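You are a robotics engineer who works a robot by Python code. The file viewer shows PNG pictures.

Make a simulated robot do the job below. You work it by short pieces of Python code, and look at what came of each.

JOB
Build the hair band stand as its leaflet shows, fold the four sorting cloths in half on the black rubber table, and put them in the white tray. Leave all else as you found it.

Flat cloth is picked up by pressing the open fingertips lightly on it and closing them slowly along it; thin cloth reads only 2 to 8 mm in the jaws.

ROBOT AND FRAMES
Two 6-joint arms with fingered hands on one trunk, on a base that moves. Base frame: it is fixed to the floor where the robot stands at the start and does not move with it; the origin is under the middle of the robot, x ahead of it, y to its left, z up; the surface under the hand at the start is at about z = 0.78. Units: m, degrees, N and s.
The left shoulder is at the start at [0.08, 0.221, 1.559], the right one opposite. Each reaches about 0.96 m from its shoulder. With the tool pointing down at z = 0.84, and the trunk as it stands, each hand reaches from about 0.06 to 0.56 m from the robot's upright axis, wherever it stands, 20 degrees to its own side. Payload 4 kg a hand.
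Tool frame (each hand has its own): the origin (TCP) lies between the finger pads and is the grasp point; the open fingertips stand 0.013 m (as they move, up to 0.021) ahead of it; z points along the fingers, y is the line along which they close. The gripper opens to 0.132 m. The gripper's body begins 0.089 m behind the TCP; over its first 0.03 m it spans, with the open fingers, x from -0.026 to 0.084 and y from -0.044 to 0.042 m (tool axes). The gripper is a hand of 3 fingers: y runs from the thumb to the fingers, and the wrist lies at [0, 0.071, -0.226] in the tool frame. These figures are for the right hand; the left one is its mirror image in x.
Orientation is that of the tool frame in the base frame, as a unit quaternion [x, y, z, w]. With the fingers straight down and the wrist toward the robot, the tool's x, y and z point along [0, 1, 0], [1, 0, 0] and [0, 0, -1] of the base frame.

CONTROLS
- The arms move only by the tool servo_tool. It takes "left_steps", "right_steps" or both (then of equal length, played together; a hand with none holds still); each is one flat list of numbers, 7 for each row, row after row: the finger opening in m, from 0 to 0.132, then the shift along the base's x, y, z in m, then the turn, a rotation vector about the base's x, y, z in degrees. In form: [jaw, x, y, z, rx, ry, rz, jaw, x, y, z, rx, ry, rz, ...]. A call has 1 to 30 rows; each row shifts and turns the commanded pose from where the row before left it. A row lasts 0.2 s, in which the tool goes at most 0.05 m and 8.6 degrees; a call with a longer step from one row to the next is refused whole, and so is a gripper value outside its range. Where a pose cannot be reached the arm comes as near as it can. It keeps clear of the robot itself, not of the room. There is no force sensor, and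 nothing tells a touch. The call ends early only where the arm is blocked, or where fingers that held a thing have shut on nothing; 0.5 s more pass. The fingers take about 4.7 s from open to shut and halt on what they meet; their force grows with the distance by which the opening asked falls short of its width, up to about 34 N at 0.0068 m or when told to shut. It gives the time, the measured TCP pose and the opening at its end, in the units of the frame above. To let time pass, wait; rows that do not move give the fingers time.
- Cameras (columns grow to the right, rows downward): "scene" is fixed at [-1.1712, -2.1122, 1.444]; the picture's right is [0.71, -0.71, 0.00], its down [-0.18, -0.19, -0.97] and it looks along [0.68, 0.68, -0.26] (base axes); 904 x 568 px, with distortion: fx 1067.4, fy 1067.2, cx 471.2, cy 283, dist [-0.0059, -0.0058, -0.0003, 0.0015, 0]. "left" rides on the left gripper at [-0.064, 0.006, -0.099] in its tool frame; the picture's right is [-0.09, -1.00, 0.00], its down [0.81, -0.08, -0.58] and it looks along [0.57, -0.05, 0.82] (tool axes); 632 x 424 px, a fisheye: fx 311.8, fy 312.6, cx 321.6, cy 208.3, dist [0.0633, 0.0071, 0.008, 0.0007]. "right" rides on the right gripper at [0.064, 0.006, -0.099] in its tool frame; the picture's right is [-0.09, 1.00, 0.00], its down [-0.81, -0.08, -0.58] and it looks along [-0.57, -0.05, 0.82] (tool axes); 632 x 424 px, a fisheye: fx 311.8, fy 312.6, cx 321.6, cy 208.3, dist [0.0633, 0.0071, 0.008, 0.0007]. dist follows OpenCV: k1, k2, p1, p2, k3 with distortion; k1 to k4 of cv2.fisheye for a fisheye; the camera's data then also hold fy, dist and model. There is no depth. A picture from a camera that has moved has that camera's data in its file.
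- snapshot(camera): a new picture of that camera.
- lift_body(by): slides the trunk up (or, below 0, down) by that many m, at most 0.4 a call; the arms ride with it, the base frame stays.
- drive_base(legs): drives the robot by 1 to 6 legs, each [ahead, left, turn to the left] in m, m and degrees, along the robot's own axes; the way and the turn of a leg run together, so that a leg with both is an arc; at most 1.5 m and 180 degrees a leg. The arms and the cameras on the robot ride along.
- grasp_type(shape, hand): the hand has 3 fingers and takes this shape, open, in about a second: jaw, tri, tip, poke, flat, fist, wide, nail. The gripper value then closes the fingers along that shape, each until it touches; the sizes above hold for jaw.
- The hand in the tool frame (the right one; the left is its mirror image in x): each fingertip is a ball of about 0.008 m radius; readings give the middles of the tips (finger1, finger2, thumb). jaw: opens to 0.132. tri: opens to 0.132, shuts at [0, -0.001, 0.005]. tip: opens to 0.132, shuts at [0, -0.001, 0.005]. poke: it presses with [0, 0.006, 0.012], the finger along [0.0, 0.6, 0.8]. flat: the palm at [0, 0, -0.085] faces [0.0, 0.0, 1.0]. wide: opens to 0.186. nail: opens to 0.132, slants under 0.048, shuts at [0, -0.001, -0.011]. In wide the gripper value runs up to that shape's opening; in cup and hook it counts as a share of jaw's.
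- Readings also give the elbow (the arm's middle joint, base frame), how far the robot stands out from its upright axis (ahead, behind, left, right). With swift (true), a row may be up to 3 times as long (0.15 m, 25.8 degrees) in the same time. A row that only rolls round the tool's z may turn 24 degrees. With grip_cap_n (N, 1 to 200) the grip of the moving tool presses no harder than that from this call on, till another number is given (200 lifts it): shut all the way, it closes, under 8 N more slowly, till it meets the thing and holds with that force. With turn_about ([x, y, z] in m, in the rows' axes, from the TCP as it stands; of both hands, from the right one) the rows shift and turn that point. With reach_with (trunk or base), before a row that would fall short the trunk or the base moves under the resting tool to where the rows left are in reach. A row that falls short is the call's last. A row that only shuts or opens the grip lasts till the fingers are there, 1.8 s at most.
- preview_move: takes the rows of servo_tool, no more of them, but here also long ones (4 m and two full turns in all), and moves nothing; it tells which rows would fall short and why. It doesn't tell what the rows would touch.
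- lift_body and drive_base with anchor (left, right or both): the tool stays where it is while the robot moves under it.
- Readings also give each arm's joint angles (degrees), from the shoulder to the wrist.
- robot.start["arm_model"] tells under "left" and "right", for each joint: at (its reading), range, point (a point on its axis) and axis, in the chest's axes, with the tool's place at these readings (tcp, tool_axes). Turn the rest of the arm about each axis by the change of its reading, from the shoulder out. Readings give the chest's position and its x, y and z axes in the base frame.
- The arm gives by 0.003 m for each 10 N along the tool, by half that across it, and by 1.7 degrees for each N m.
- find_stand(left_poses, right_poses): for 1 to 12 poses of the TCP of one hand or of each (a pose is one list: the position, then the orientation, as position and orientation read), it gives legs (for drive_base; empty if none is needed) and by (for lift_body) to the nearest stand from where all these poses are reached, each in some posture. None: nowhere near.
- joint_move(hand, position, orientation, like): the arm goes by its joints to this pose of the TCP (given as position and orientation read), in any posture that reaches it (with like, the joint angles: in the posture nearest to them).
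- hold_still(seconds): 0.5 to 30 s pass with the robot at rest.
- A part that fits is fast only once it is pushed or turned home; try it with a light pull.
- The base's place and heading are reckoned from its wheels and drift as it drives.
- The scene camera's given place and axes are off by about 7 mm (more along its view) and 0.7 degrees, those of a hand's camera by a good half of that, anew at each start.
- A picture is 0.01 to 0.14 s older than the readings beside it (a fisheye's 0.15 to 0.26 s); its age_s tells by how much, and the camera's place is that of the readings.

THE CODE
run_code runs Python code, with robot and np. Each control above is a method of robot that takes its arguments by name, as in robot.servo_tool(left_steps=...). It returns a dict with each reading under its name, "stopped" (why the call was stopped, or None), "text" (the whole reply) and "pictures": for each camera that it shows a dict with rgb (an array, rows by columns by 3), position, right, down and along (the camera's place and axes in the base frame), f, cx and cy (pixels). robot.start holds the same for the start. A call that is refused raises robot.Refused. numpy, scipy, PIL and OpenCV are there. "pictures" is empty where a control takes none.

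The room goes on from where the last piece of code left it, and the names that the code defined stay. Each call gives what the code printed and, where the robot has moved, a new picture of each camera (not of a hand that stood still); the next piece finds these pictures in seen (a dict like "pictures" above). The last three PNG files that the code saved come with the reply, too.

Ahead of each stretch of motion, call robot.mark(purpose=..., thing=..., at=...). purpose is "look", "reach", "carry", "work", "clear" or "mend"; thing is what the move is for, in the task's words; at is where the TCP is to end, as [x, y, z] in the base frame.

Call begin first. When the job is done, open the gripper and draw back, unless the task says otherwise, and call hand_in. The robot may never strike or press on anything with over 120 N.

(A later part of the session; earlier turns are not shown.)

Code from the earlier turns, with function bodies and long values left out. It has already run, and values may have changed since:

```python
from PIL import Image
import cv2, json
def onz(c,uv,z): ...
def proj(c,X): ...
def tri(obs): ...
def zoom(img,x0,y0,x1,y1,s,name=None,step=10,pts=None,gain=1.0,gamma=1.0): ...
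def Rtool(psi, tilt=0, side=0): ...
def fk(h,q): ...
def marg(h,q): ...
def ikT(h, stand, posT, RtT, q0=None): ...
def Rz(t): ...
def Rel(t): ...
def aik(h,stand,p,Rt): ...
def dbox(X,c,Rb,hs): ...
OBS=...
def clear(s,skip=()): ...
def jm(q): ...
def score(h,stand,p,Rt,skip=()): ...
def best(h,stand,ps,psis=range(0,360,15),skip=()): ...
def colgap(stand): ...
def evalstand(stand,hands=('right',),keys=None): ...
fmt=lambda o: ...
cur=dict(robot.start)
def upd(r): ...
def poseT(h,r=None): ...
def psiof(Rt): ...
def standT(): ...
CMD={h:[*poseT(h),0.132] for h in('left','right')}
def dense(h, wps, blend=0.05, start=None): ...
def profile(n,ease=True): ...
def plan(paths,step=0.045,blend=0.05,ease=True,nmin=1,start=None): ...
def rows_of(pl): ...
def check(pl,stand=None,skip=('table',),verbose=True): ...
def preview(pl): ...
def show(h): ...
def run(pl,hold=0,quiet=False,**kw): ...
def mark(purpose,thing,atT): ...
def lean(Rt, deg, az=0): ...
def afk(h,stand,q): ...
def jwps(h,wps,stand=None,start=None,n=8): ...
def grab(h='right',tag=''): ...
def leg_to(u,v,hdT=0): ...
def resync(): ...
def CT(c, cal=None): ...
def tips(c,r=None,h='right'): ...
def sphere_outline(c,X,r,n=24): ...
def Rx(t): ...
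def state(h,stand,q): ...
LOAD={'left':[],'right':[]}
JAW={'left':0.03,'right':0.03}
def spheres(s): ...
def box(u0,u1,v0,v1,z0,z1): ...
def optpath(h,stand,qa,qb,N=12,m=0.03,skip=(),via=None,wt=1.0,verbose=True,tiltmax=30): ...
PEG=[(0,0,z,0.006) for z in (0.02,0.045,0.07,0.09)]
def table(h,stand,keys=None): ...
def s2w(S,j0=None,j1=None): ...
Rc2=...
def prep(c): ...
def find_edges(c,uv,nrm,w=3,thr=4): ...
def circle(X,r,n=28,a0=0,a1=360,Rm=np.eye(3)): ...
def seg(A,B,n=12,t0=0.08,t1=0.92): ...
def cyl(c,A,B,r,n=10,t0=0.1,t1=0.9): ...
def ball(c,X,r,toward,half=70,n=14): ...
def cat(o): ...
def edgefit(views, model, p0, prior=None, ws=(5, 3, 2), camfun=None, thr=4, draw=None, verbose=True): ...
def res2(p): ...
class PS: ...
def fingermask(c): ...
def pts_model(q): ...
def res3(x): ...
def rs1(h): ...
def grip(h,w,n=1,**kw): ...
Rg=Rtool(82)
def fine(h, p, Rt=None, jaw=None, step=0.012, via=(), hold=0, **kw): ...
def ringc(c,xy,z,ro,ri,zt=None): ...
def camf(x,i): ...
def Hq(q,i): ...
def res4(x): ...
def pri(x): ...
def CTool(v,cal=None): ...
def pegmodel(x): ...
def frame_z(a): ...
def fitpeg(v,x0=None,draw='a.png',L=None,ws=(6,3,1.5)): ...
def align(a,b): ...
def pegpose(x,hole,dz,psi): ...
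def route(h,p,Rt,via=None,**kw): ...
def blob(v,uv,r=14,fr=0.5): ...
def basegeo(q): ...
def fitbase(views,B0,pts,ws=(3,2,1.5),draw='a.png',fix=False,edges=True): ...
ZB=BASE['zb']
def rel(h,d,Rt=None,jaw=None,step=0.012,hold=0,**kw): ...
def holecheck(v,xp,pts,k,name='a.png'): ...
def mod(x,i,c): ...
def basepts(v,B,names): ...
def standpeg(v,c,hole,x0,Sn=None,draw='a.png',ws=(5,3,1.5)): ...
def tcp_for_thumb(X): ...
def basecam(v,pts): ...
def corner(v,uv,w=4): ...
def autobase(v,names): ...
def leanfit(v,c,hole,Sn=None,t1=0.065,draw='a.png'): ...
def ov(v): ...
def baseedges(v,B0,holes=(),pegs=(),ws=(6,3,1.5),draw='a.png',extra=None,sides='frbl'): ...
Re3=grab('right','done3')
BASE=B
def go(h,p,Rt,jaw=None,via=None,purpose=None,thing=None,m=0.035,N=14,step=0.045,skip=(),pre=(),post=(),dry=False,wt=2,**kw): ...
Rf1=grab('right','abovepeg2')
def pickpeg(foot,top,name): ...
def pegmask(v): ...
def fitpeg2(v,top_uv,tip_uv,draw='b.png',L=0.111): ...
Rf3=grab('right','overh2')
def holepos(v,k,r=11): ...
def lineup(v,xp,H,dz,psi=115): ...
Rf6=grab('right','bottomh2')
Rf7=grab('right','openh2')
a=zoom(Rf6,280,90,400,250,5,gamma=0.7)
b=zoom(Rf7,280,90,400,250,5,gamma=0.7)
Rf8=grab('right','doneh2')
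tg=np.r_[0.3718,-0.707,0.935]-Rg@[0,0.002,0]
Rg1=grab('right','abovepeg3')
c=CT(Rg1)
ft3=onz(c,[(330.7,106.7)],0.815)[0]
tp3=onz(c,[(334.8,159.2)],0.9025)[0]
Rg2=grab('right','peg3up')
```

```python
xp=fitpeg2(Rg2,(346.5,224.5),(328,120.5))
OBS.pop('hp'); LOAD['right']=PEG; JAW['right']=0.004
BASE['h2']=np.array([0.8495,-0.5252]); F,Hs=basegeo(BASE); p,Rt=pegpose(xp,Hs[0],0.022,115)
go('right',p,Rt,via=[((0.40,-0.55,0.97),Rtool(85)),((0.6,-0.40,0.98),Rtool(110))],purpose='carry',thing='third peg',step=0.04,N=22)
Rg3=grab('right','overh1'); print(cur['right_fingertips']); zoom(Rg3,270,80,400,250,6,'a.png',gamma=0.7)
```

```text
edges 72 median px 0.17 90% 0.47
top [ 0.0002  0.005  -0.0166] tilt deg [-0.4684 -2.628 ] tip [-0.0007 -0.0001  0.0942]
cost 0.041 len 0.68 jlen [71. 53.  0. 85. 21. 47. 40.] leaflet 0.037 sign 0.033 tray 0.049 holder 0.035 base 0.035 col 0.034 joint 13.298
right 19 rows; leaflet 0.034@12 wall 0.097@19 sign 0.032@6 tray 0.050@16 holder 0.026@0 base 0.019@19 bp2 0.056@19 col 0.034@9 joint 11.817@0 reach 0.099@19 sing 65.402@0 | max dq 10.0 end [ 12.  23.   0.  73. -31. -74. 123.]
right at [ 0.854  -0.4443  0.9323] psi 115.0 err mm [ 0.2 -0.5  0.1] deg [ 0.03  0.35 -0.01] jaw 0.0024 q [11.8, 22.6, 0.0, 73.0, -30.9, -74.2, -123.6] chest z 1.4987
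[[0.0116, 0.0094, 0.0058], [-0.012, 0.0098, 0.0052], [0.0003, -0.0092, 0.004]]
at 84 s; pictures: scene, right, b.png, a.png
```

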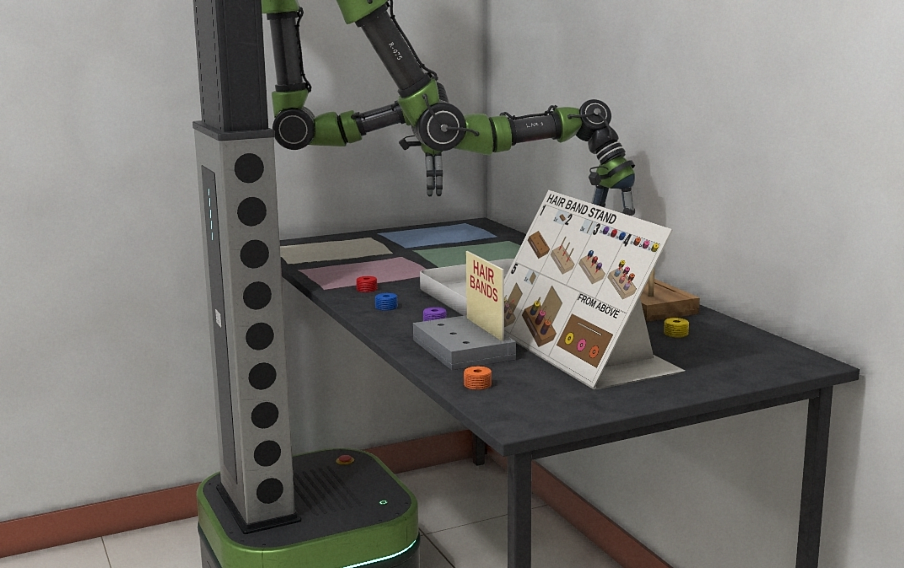

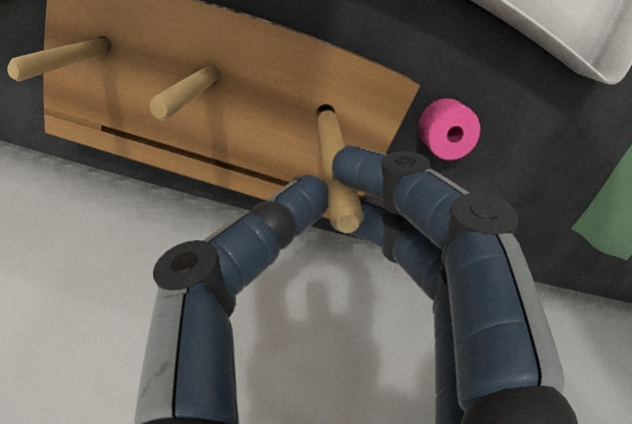

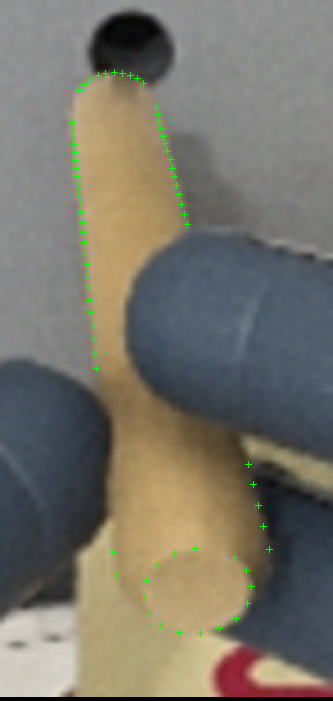

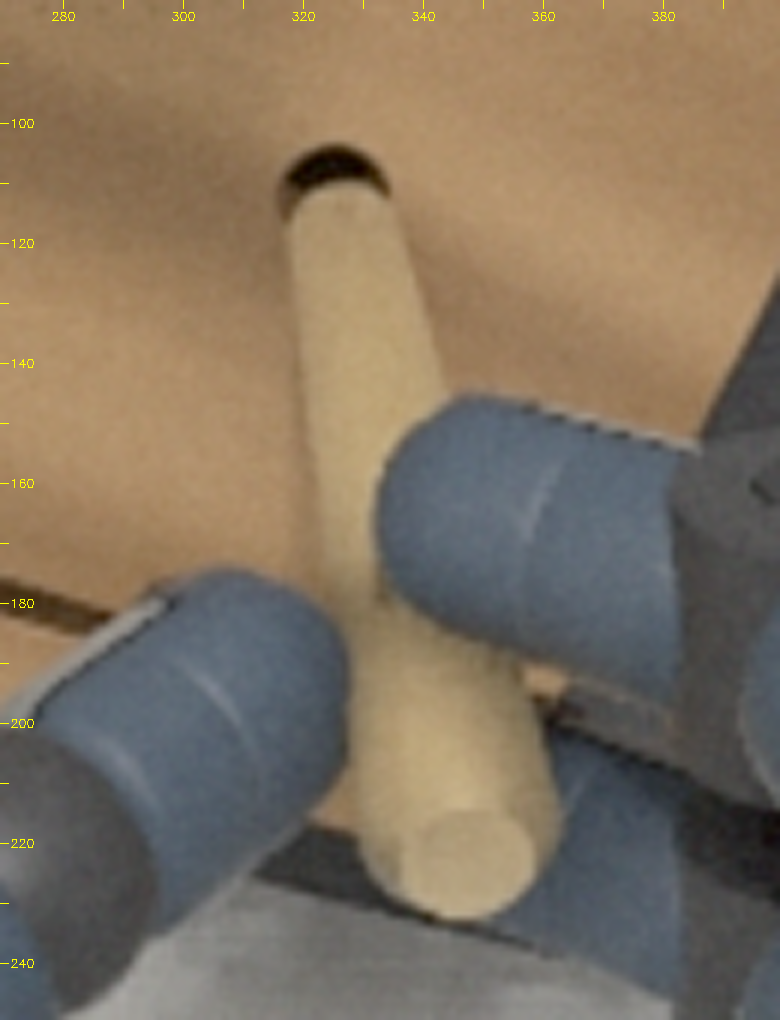

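```python
xp=fitpeg2(Rg3,(347.5,223.5),(326.5,118.3))
c=CT(Rg3); x0=onz(c,[(325.3,112.3)],BASE['zb'])[0]; v2=dict(Rg3); v2.pop('mask',None)
x,sd=edgefit([v2],lambda x,i,c:circle(np.r_[x[:2],BASE['zb']],x[2],16,125,285),[x0[0],x0[1],0.0065],prior=lambda x:np.r_[(x[2]-0.0065)/0.0001],ws=(2,1.5),camfun=lambda p,i:c,thr=6,draw='c.png'); print(x)
H1=np.r_[x[:2],BASE['zb']]
p,Rt=lineup(Rg3,xp,H1,0.004); mark('carry','third peg',p)
pl=plan({'right':[(p,Rt)]},step=0.008); run(pl)
Rg4=grab('right','nearh1'); zoom(Rg4,280,90,400,250,6,'a.png',gamma=0.7)
```

```text
edges 77 median px 0.12 90% 0.45
top [-0.0001  0.0059 -0.0155] tilt deg [ 0.5851 -3.194 ] tip [ 0.001  -0.0003  0.0954]
edges 16 median px 0.09 90% 0.20
[ 0.8526 -0.4402  0.0065]
tip-hole [-0.0025 -0.0011  0.021 ] off [ 0.0003  0.0005 -0.0001]
right at [ 0.8555 -0.4448  0.9153] psi 114.9 err mm [ 0.5 -0.5  0.1] deg [-0.01  0.32 -0.13] jaw 0.0038 q [12.3, 22.5, 0.0, 70.3, -30.3, -71.2, -122.2] chest z 1.4987
at 86 s; pictures: scene, right, b.png, c.png, a.png
```

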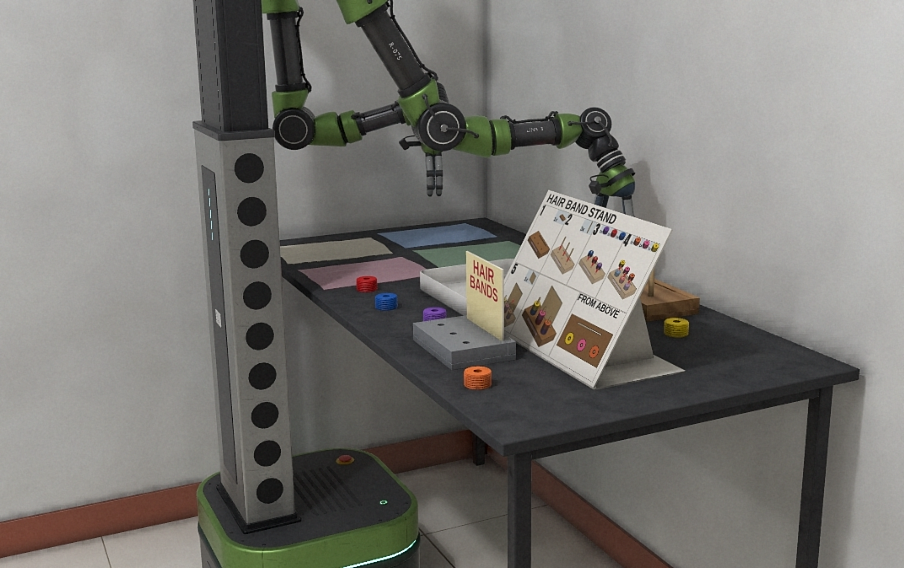

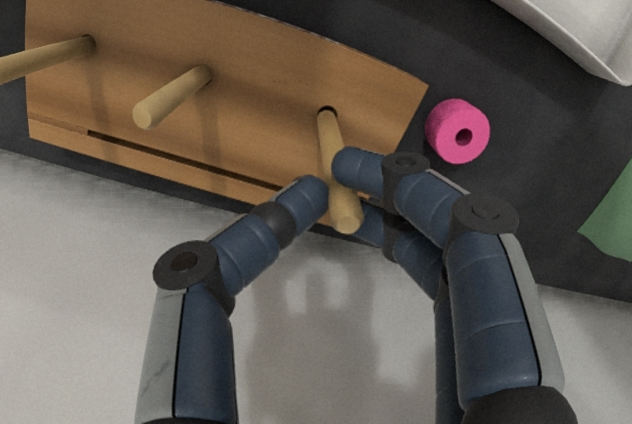

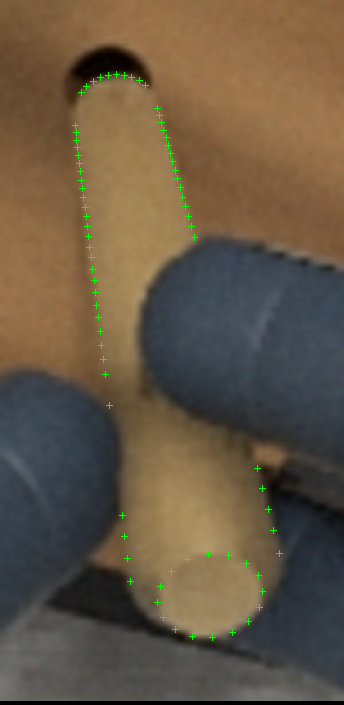

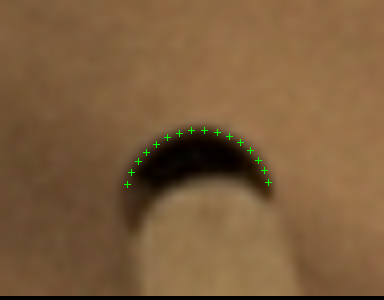

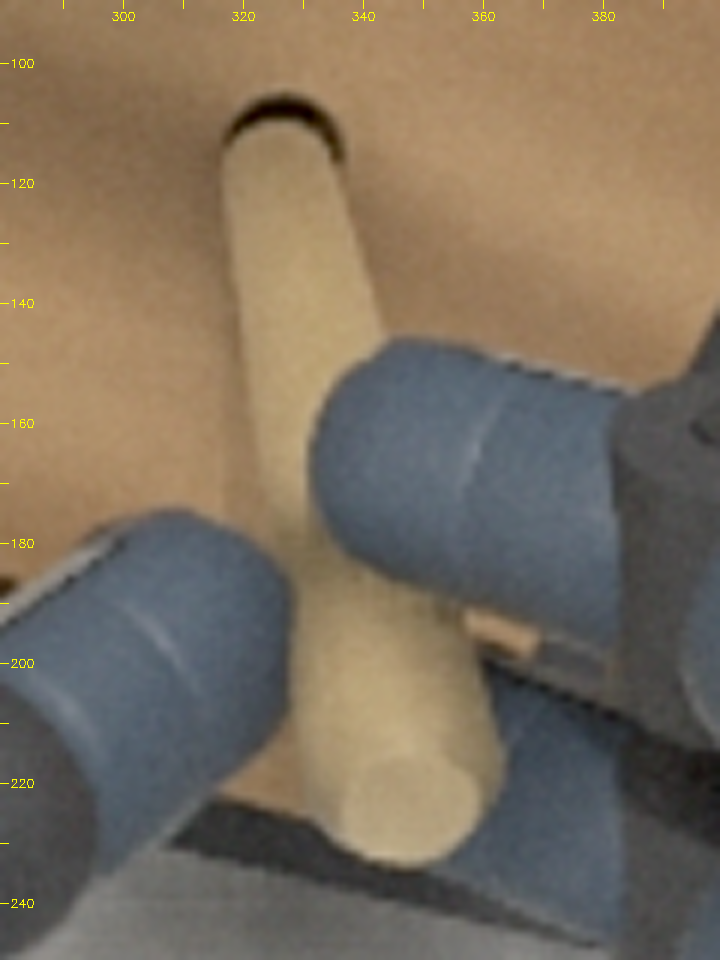

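```python
def same(a,b,box_):
    x0,y0,x1,y1=box_; g=lambda v: cv2.cvtColor(v['rgb'],cv2.COLOR_RGB2GRAY).astype(np.float32)
    t=g(a)[y0:y1,x0:x1]; m=cv2.matchTemplate(g(b)[y0-8:y1+8,x0-8:x1+8],t,cv2.TM_CCOEFF_NORMED); i=np.unravel_index(m.argmax(),m.shape); return np.array(i[::-1])-8,m.max()
mark('work','third peg',CMD['right'][0]+[0,0,-0.029])
rel('right',[-0.0004,0.0003,-0.012],step=0.005)
Rg5=grab('right','inh1'); sh,sc_=same(Rg4,Rg5,(334,200,366,236)); print(sh,sc_)
if np.abs(sh).max()<=1 and sc_>0.7:
    rel('right',[0,0.0003,-0.017],step=0.006); Rg6=grab('right','bottomh1'); print(same(Rg4,Rg6,(334,200,366,236)))
    mark('clear','third peg',CMD['right'][0]+[0,0,0.04]); grip('right',0.02); Rg7=grab('right','openh1')
    a=zoom(Rg6,280,90,400,250,5,gamma=0.7); b=zoom(Rg7,280,90,400,250,5,gamma=0.7); Image.fromarray(np.hstack([a,b])).save('a.png')
```

```text
right at [ 0.8549 -0.4446  0.9032] psi 115.0 err mm [ 0.3 -0.7 -0. ] deg [-0.12  0.28 -0.01] jaw 0.0031 q [12.3, 22.6, 0.0, 68.1, -30.7, -69.4, -121.1] chest z 1.4987
[ 0 -1] 0.9443897
right at [ 0.8548 -0.4444  0.8867] psi 115.0 err mm [ 0.2 -0.7  0.5] deg [-0.12  0.28 -0.01] jaw 0.0037 q [12.2, 23.0, 0.0, 64.8, -31.3, -66.8, -119.4] chest z 1.4987
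(array([-1,  0]), np.float32(0.9572959))
grip 0.02 [[0.012, 0.0184, 0.004], [-0.0121, 0.0179, 0.0048], [-0.0009, -0.0188, 0.0034]] None [ 0.8548 -0.4445  0.8864]
at 90 s; pictures: scene, right, a.png
```

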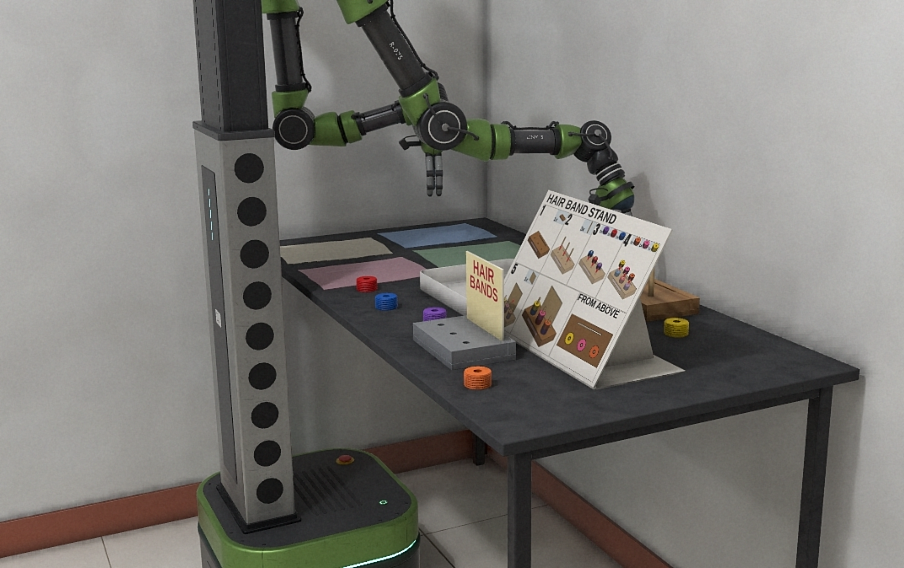

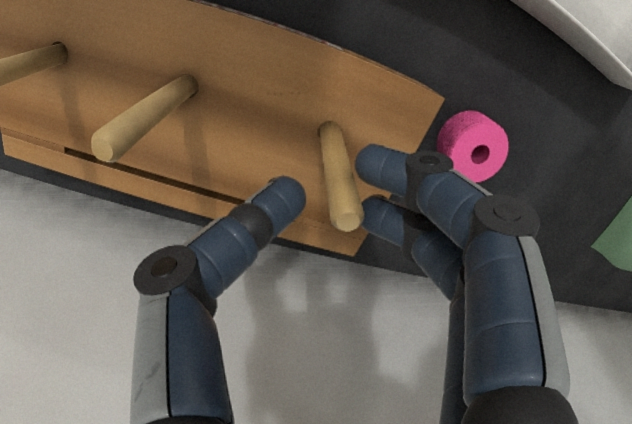

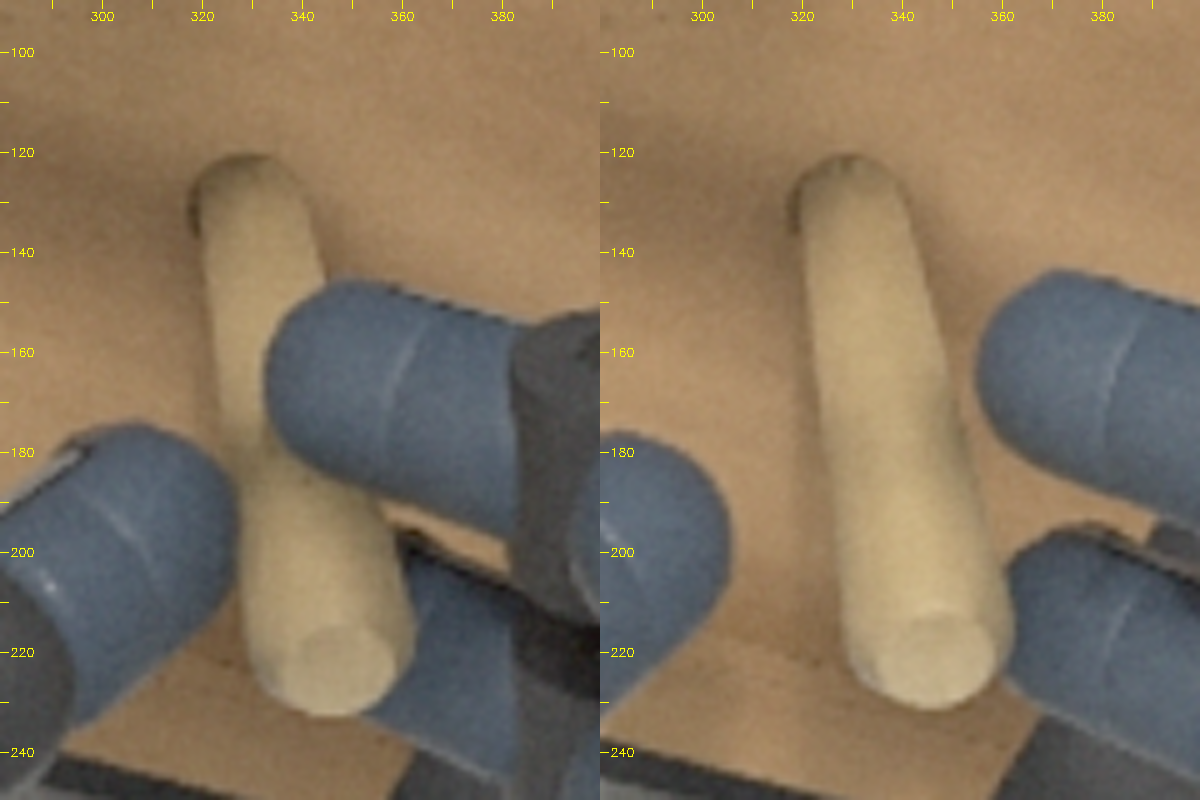

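```python
rel('right',[0,0,0.045],jaw=0.035,step=0.025); Rg8=grab('right','doneh1')
zoom(Rg8,0,0,480,240,3,'a.png',gamma=0.8); zoom(Rg3,0,0,240,160,5,'b.png',gamma=0.8)
```

```text
right at [ 0.8549 -0.4445  0.9314] psi 115.0 err mm [ 0.2 -0.8  0.2] deg [-0.08  0.17 -0.02] jaw 0.0341 q [12.3, 22.3, 0.0, 73.3, -29.8, -73.5, -123.6] chest z 1.4987
at 91 s; pictures: scene, right, a.png, b.png
```

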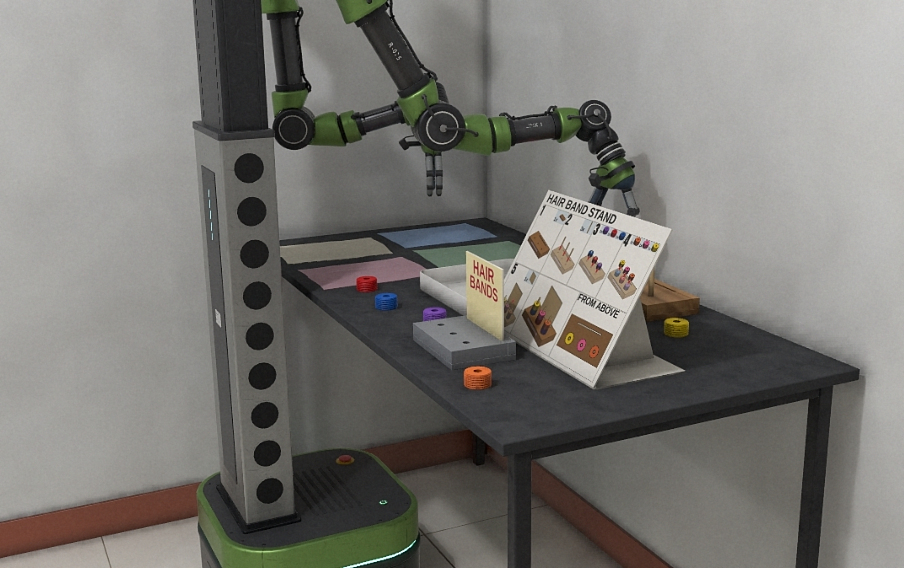

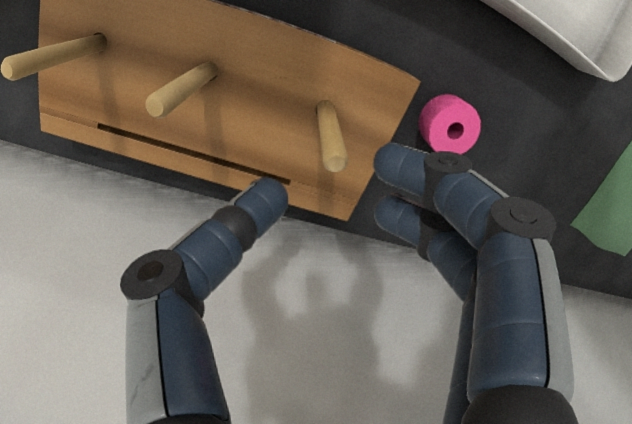

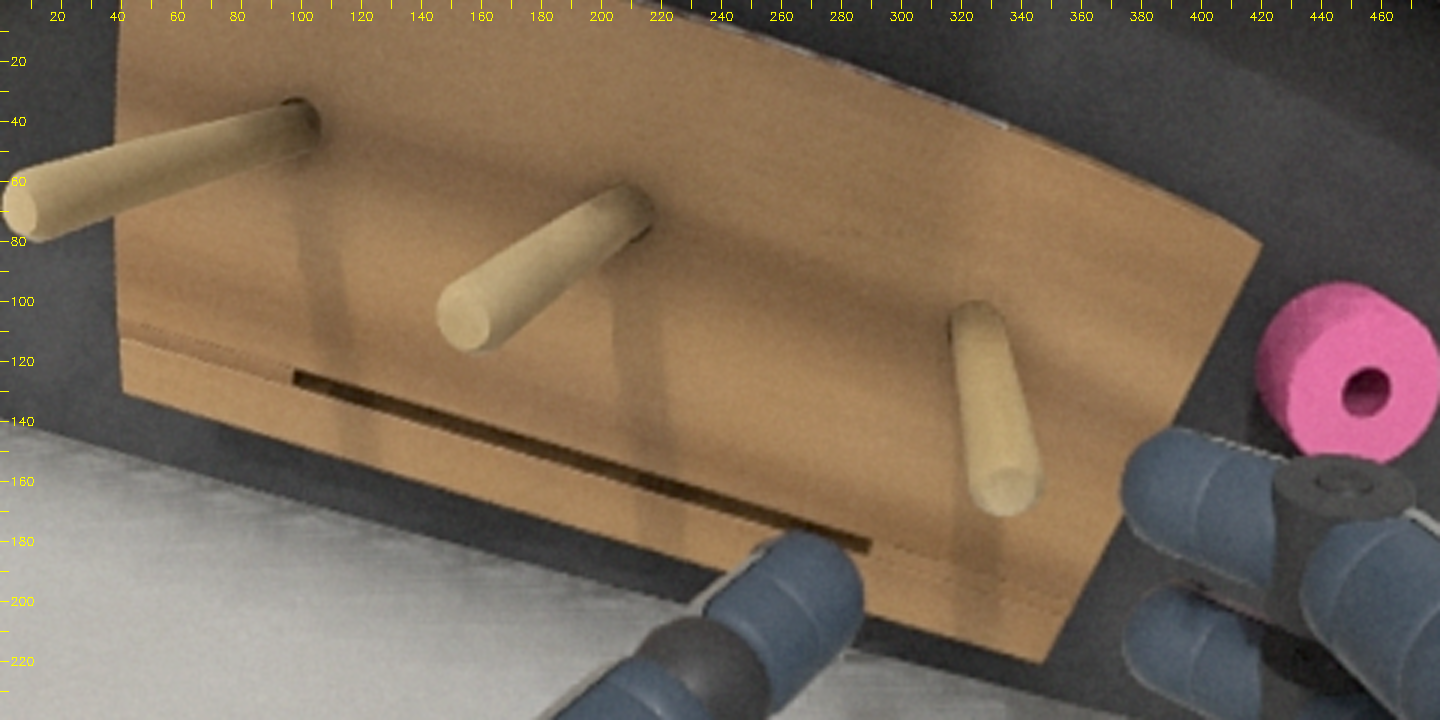

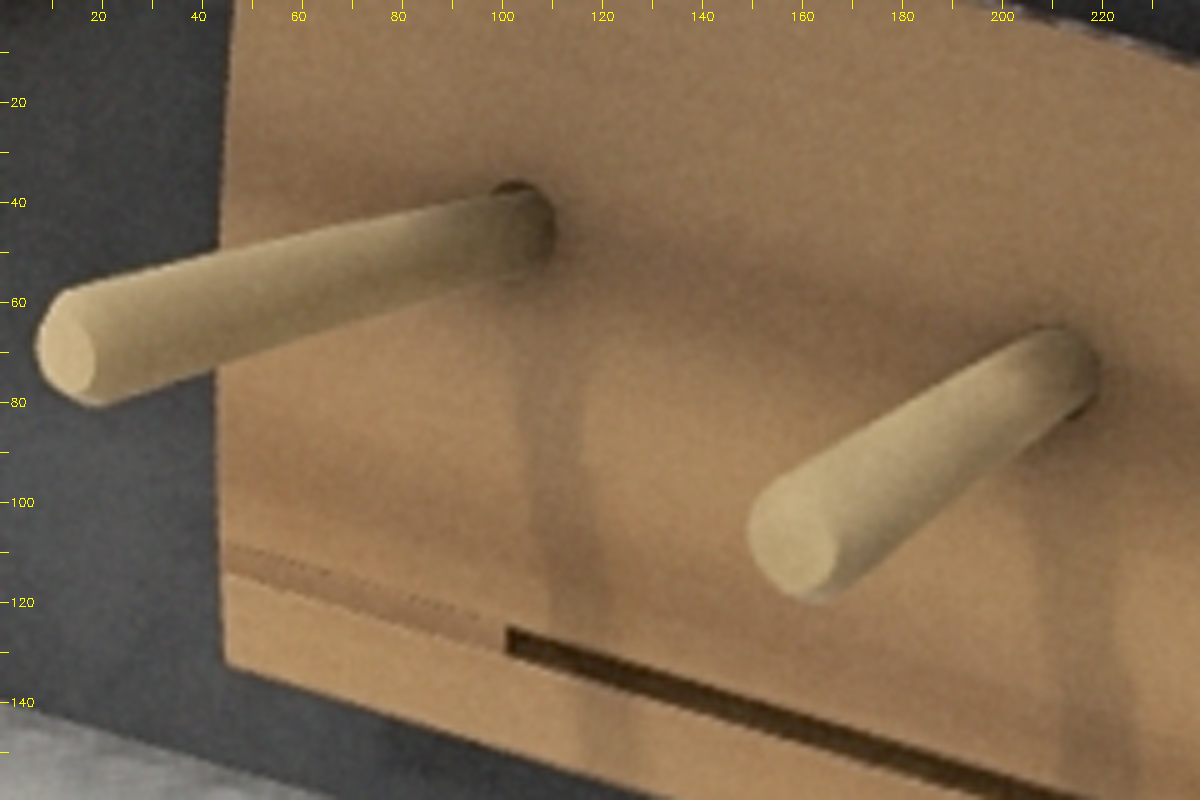

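```python
T3=tri([(CT(Rg8),np.array((6.3,69.5))),(CT(Rf8),np.array((155.5,111.5))),(CT(Re3),np.array((333,174.5))),(CT(Rf3),np.array((153.5,116.5)))]); print(T3)
T2=tri([(CT(Rg8),np.array((154,106))),(CT(Rf8),np.array((336,169.5))),(CT(Rg3),np.array((158,109.5))),(CT(Rf7),np.array((343.7,216))),(CT(Rg7),np.array((103,150)))]); print(T2)
T1=tri([(CT(Rg8),np.array((334.5,163.5))),(CT(Rg7),np.array((346.3,222)))]); print(T1, onz(CT(Rg8),[(334.5,163.5)],0.9015),onz(CT(Rg7),[(346.3,222)],0.9015))
c=CT(Rg8); print('feet',onz(c,[(98.5,42),(209,70.5),(324.5,109)],ZB))
print('slot',onz(c,[(97.3,122.5),(97,128),(290.3,179.3),(289,184.7)],ZB)); print('corners',onz(c,[(40.3,130),(347,220.5),(420,80.5)],ZB))
print('pink',onz(c,[(455,130)],0.806))
for v,uvs in((Rc2,[(345.5,83.5),(462,3)]),(Rg1,[(598,113),(170.5,100)]),(Rf1,[(548,119),(115,120.5)])): print(onz(CT(v),uvs,0.806))
```

```text
(array([ 0.8476, -0.6096,  0.9032]), [[0.0, -0.3], [-0.0, 0.5], [0.1, -0.3], [-0.1, 0.1]])
(array([ 0.8496, -0.526 ,  0.9018]), [[1.9, 0.6], [-0.7, -0.6], [-0.2, -1.2], [-0.2, 1.8], [-1.3, -0.3]])
(array([ 0.8531, -0.4402,  0.9009]), [[0.5, -0.1], [-0.7, 0.1]]) [[ 0.853  -0.4406  0.9015]] [[ 0.8526 -0.4403  0.9015]]
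feet [[ 0.8479 -0.611   0.816 ]
 [ 0.8498 -0.5251  0.816 ]
 [ 0.8527 -0.4404  0.816 ]]
slot [[ 0.9105 -0.6092  0.816 ]
 [ 0.9153 -0.6095  0.816 ]
 [ 0.9151 -0.4465  0.816 ]
 [ 0.9202 -0.4461  0.816 ]]
corners [[ 0.9307 -0.6684  0.816 ]
 [ 0.9393 -0.3877  0.816 ]
 [ 0.8089 -0.3842  0.816 ]]
pink [[ 0.8336 -0.3329  0.806 ]]
[[ 0.4149 -0.4652  0.806 ]
 [ 0.3671 -0.3195  0.806 ]]
[[ 0.4148 -0.4648  0.806 ]
 [ 0.3352 -0.8274  0.806 ]]
[[ 0.4152 -0.4636  0.806 ]
 [ 0.3359 -0.8265  0.806 ]]
at 91 s; pictures: none, as the robot has not moved
```

```python
TOPS=[np.array([0.8528,-0.4404,0.902]),np.array([0.8496,-0.5256,0.902]),np.array([0.8476,-0.6100,0.902])]
OBS['bp1']=box(0.846,0.859,-0.447,-0.434,0.8,0.904); LOAD['right']=[]; JAW['right']=0.06
OBS['purple']=box(0.392,0.438,-0.488,-0.441,0.78,0.806); OBS['red']=box(0.36,0.408,-0.19,-0.138,0.78,0.806)
for psi in (60,75,90,105,120):
    print(psi,[(round(r[0],3),r[2],np.round(r[1]['q']).tolist()) for r in [score('right',standT(),(0.367,-0.32,z),Rtool(psi),skip=('table',)) for z in (0.8,0.855)]])
go('right',(0.367,-0.32,0.855),Rtool(90),0.064,purpose='reach',thing='blue ring',N=18)
Rh1=grab('right','aboveblue')
```

```text
60 [(np.float64(0.048), 'joint', [-18.0, -40.0, 0.0, 108.0, -26.0, -99.0, 39.0]), (np.float64(0.027), 'joint', [-18.0, -44.0, 0.0, 120.0, -26.0, -106.0, 42.0])]
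75 [(np.float64(0.059), 'joint', [-27.0, -42.0, 0.0, 109.0, -28.0, -95.0, 43.0]), (np.float64(0.039), 'joint', [-27.0, -46.0, 0.0, 120.0, -29.0, -102.0, 47.0])]
90 [(np.float64(0.064), 'purple', [-36.0, -44.0, 0.0, 109.0, -31.0, -92.0, 47.0]), (np.float64(0.051), 'joint', [-36.0, -48.0, 0.0, 121.0, -31.0, -98.0, 51.0])]
105 [(np.float64(0.061), 'joint', [-47.0, -46.0, 0.0, 110.0, -33.0, -88.0, 49.0]), (np.float64(0.048), 'joint', [-47.0, -50.0, 0.0, 121.0, -33.0, -94.0, 53.0])]
120 [(np.float64(0.054), 'joint', [-61.0, -48.0, 0.0, 110.0, -33.0, -86.0, 49.0]), (np.float64(0.041), 'joint', [-61.0, -52.0, 0.0, 121.0, -33.0, -92.0, 53.0])]
cost 0.025 len 0.52 jlen [48. 70.  0. 48. 25. 26. 73.] tray 0.035 bp2 0.036 bp1 0.034 col 0.037 joint 16.208
right 14 rows; leaflet 0.063@3 wall 0.098@0 tray 0.036@11 base 0.099@0 bp2 0.037@1 bp1 0.028@0 purple 0.087@14 red 0.091@14 col 0.038@9 joint 16.280@11 reach 0.100@0 sing 73.402@0 | max dq 7.0 end [-36. -48.   0. 121. -31. -98.  51.]
right at [ 0.3671 -0.3214  0.856 ] psi 90.1 err mm [ 0.1 -1.4  1. ] deg [-0.11 -0.02  0.14] jaw 0.0632 q [-34.9, -48.0, 0.0, 120.7, -32.1, -97.3, -51.8] chest z 1.4987
at 95 s; pictures: scene, right
```

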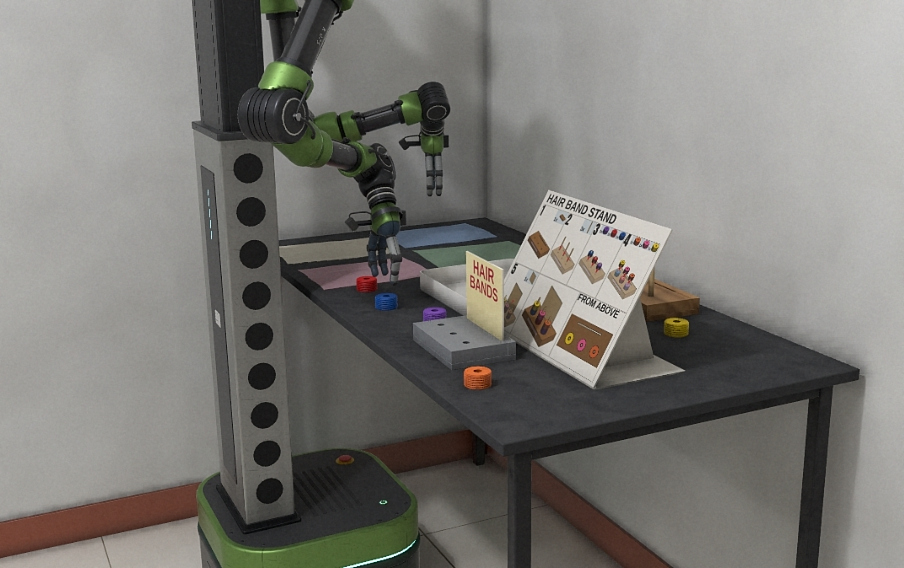

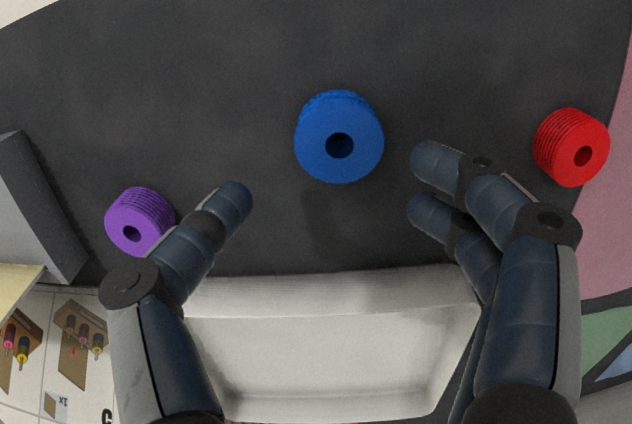

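```python
RO,RI,ZR=0.0231,0.0073,0.806
def fitring(v,uv,free=False,draw='a.png',z=None):
    c=CT(v); z=z or ZR; x0=onz(c,[uv],z)[0]; v['mask']=fingermask(v)
    def mod(x,i,c): return ringc(c,x[:2],x[2],x[4],x[5],x[3])
    pr=lambda x:np.r_[(x[2]-z)/(0.003 if free else 0.0002),(x[3]-z+0.025)/0.004,(x[4]-RO)/0.0002,(x[5]-RI)/0.0002]
    x,sd=edgefit([v],mod,[x0[0],x0[1],z,z-0.025,RO,RI],prior=pr,ws=(4,2,1.5),camfun=lambda p,i:c,draw=draw); print('ring',x); return x
xb=fitring(Rh1,(339.5,145.5),free=True); print(onz(CT(Rh1),[(583,155),(131,233)],ZR))
print(tri([(CT(Rh1),np.array((131,233))),(CT(Rc2),np.array((345.5,83.5))),(CT(Rg1),np.array((598,113))),(CT(Rf1),np.array((548,119)))]))
```

```text
edges 36 median px 0.12 90% 0.44
ring [ 0.3663 -0.3161  0.8068  0.7792  0.0231  0.0073]
[[ 0.3785 -0.1601  0.806 ]
 [ 0.4159 -0.4645  0.806 ]]
(array([ 0.4151, -0.4645,  0.8062]), [[-0.6, -0.7], [0.7, 0.0], [0.3, 0.3], [-0.7, 0.1]])
at 95 s; pictures: a.png
```

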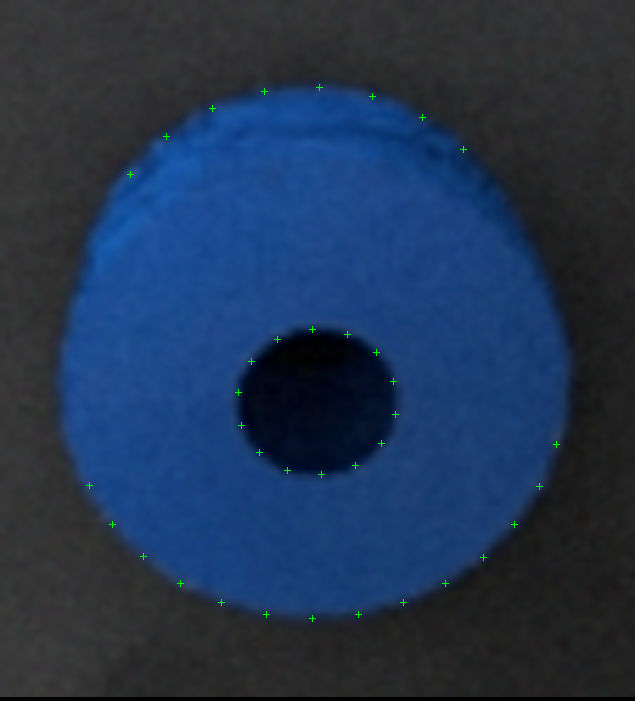

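```python
def pickring(xy,name,Rt=None,lift=0.05):
    Rt=CMD['right'][1] if Rt is None else Rt; e=CMD['right'][0]-poseT('right')[0]
    tg=np.r_[xy[:2],0.800]-Rt@[0,0.0006,0]+e; mark('reach',name,tg)
    pl=plan({'right':[(tg-Rt[:,2]*0.03,Rt,0.06),(tg,Rt,0.058)]},step=0.018,blend=0.006); check(pl); run(pl)
    grip('right',0.0,grip_cap_n=12); return tg
def ringinhand(v,draw='a.png',x0=(0,0.0006,-0.0065)):
    c=CTool(v); vv=dict(v); vv['mask']=np.zeros(v['rgb'].shape[:2],bool)
    m=np.zeros(v['rgb'].shape[:2],np.uint8); cv2.fillPoly(m,[np.int32([(378,135),(440,135),(440,245),(378,235)]),np.int32([(285,165),(285,228),(230,260),(230,165)])],1); vv['mask']=m>0
    def mod(x,i,c):
        a=np.array([x[3],x[4],1.]); a/=np.linalg.norm(a); F=frame_z(a)
        return cat([circle(x[:3],RI,20,Rm=F),circle(x[:3],RO,24,95,265,Rm=F),circle(x[:3]+a*0.0265,RO,12,-45,45,Rm=F)])
    x,sd=edgefit([vv],mod,[*x0,0,0],prior=lambda x:np.r_[x[3:]/0.02,(x[2]-x0[2])/0.002],ws=(8,4,2,1.5),camfun=lambda p,i:c,draw=draw); print('ring top in hand',x[:3],'tilt',np.degrees(x[3:]),'sd',sd); return x
tg=pickring(xb,'blue ring')
mark('carry','blue ring',tg+[0,0,0.04]); rel('right',[0.003,0,0.04],step=0.02); print(cur['right_fingertips'],cur['right_gripper_width'])
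Rh2=grab('right','blueup'); xr=ringinhand(Rh2)
```

```text
right 5 rows; tray 0.099@5 purple 0.067@5 red 0.063@5 joint 17.107@0 sing 93.474@5 | max dq 3.0 end [-40. -43.   0. 109. -29. -93.  44.]
right at [ 0.3662 -0.3161  0.7994] psi 90.1 err mm [ 0.  -0.8  0.4] deg [-0.11 -0.02  0.14] jaw 0.0582 q [-39.1, -43.7, 0.0, 109.2, -29.9, -93.2, -44.7] chest z 1.4987
grip 0.0391 [[0.012, 0.0276, 0.0054], [-0.0122, 0.0267, 0.0046], [-0.0005, -0.0264, 0.0031]] None [ 0.3664 -0.3166  0.7989]
right at [ 0.3692 -0.3164  0.8382] psi 90.3 err mm [-0.  -1.1 -0.8] deg [-0.13  0.09  0.26] jaw 0.0391 q [-37.3, -46.1, 0.0, 117.1, -30.9, -97.1, -49.0] chest z 1.4987
[[0.012, 0.0276, 0.0054], [-0.0122, 0.0267, 0.0046], [-0.0005, -0.0264, 0.0031]] 0.0391
edges 48 median px 0.22 90% 0.61
ring top in hand [-0.0012  0.0018 -0.0075] tilt [ 0.3556 -1.133 ] sd [0.0001 0.0001 0.0002 0.0046 0.0066]
at 100 s; pictures: scene, right, a.png
```

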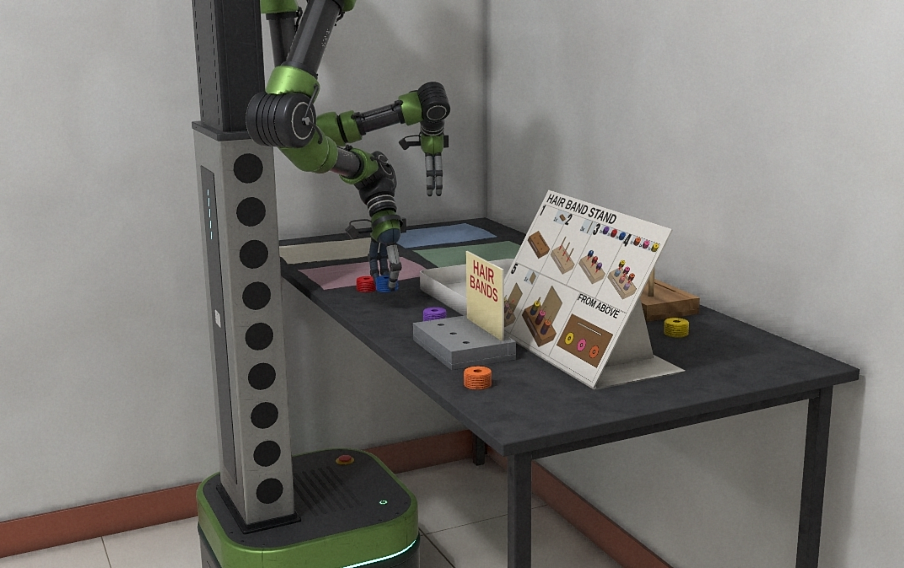

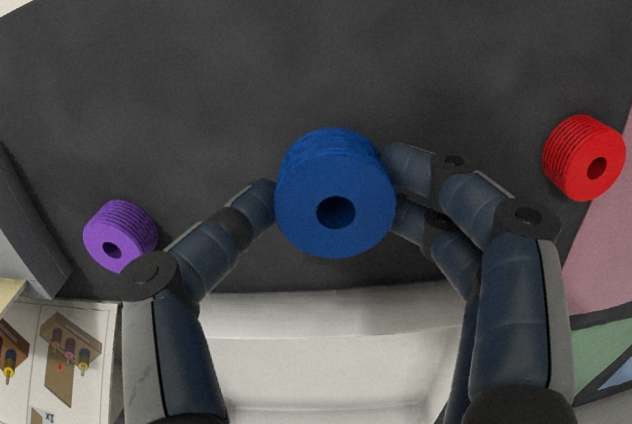

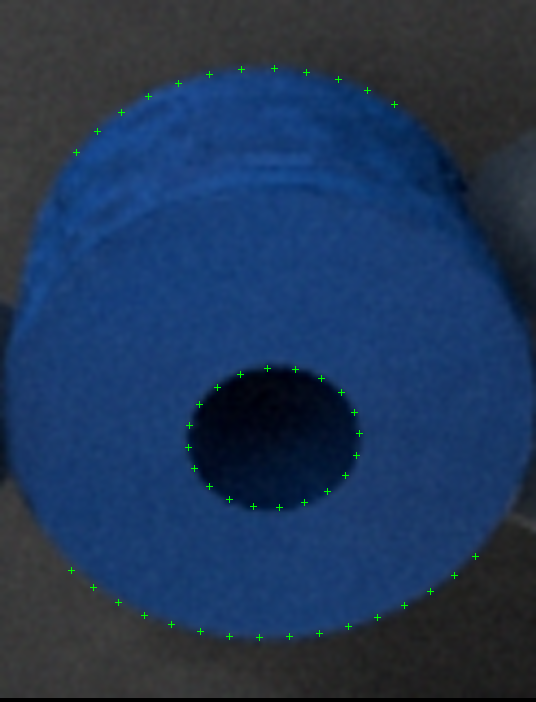

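```python
RINGL=[(0.012*np.cos(t),0.012*np.sin(t),0.008,0.014) for t in np.arange(0,6.2,1.05)]
def ringpose(x,top,dz,psi):
    a=np.array([x[3],x[4],1.]); a/=np.linalg.norm(a); Rt=Rtool(psi)@align(a*0.5+np.array([0,0,0.5]),np.array([0,0,1.])); return np.array(top)+[0,0,dz]-Rt@(x[:3]+a*0.0265),Rt
LOAD['right']=RINGL; JAW['right']=0.04
EOFF=np.array([-0.0003,0.0007,0.0])
p,Rt=ringpose(xr,TOPS[0],0.02,115)
go('right',p+EOFF,Rt,purpose='carry',thing='blue ring',N=18,m=0.03)
Rh3=grab('right','blueover'); xr2=ringinhand(Rh3,x0=xr[:3]); c=CT(Rh3)
F,Hs=basegeo(BASE); zoom(Rh3,0,0,480,280,3,'b.png',gamma=0.8,pts=proj(c,TOPS+[np.r_[t[:2],ZB] for t in TOPS]))
```

```text
cost 0.026 len 0.52 jlen [49. 67.  0. 44. 19. 40. 75.] table 0.045 tray 0.030 bp1 0.029 col 0.039 joint 8.993
right 14 rows; leaflet 0.085@11 tray 0.030@3 bp2 0.054@14 bp1 0.015@14 purple 0.090@0 red 0.087@0 col 0.039@5 joint 9.039@5 sing 74.414@14 | max dq 8.0 end [ 11.  21.   0.  76. -32. -74. 123.]
right at [ 0.8526 -0.4427  0.9396] psi 115.1 err mm [ 0.4 -1.2 -1.3] deg [0.05 0.18 0.09] jaw 0.0391 q [11.1, 21.0, 0.0, 76.2, -32.3, -74.2, -123.2] chest z 1.4987
edges 48 median px 0.23 90% 0.74
ring top in hand [-0.0011  0.0018 -0.0071] tilt [ 0.4321 -0.9962] sd [0.0001 0.0001 0.0002 0.0047 0.0066]
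at 103 s; pictures: scene, right, a.png, b.png
```

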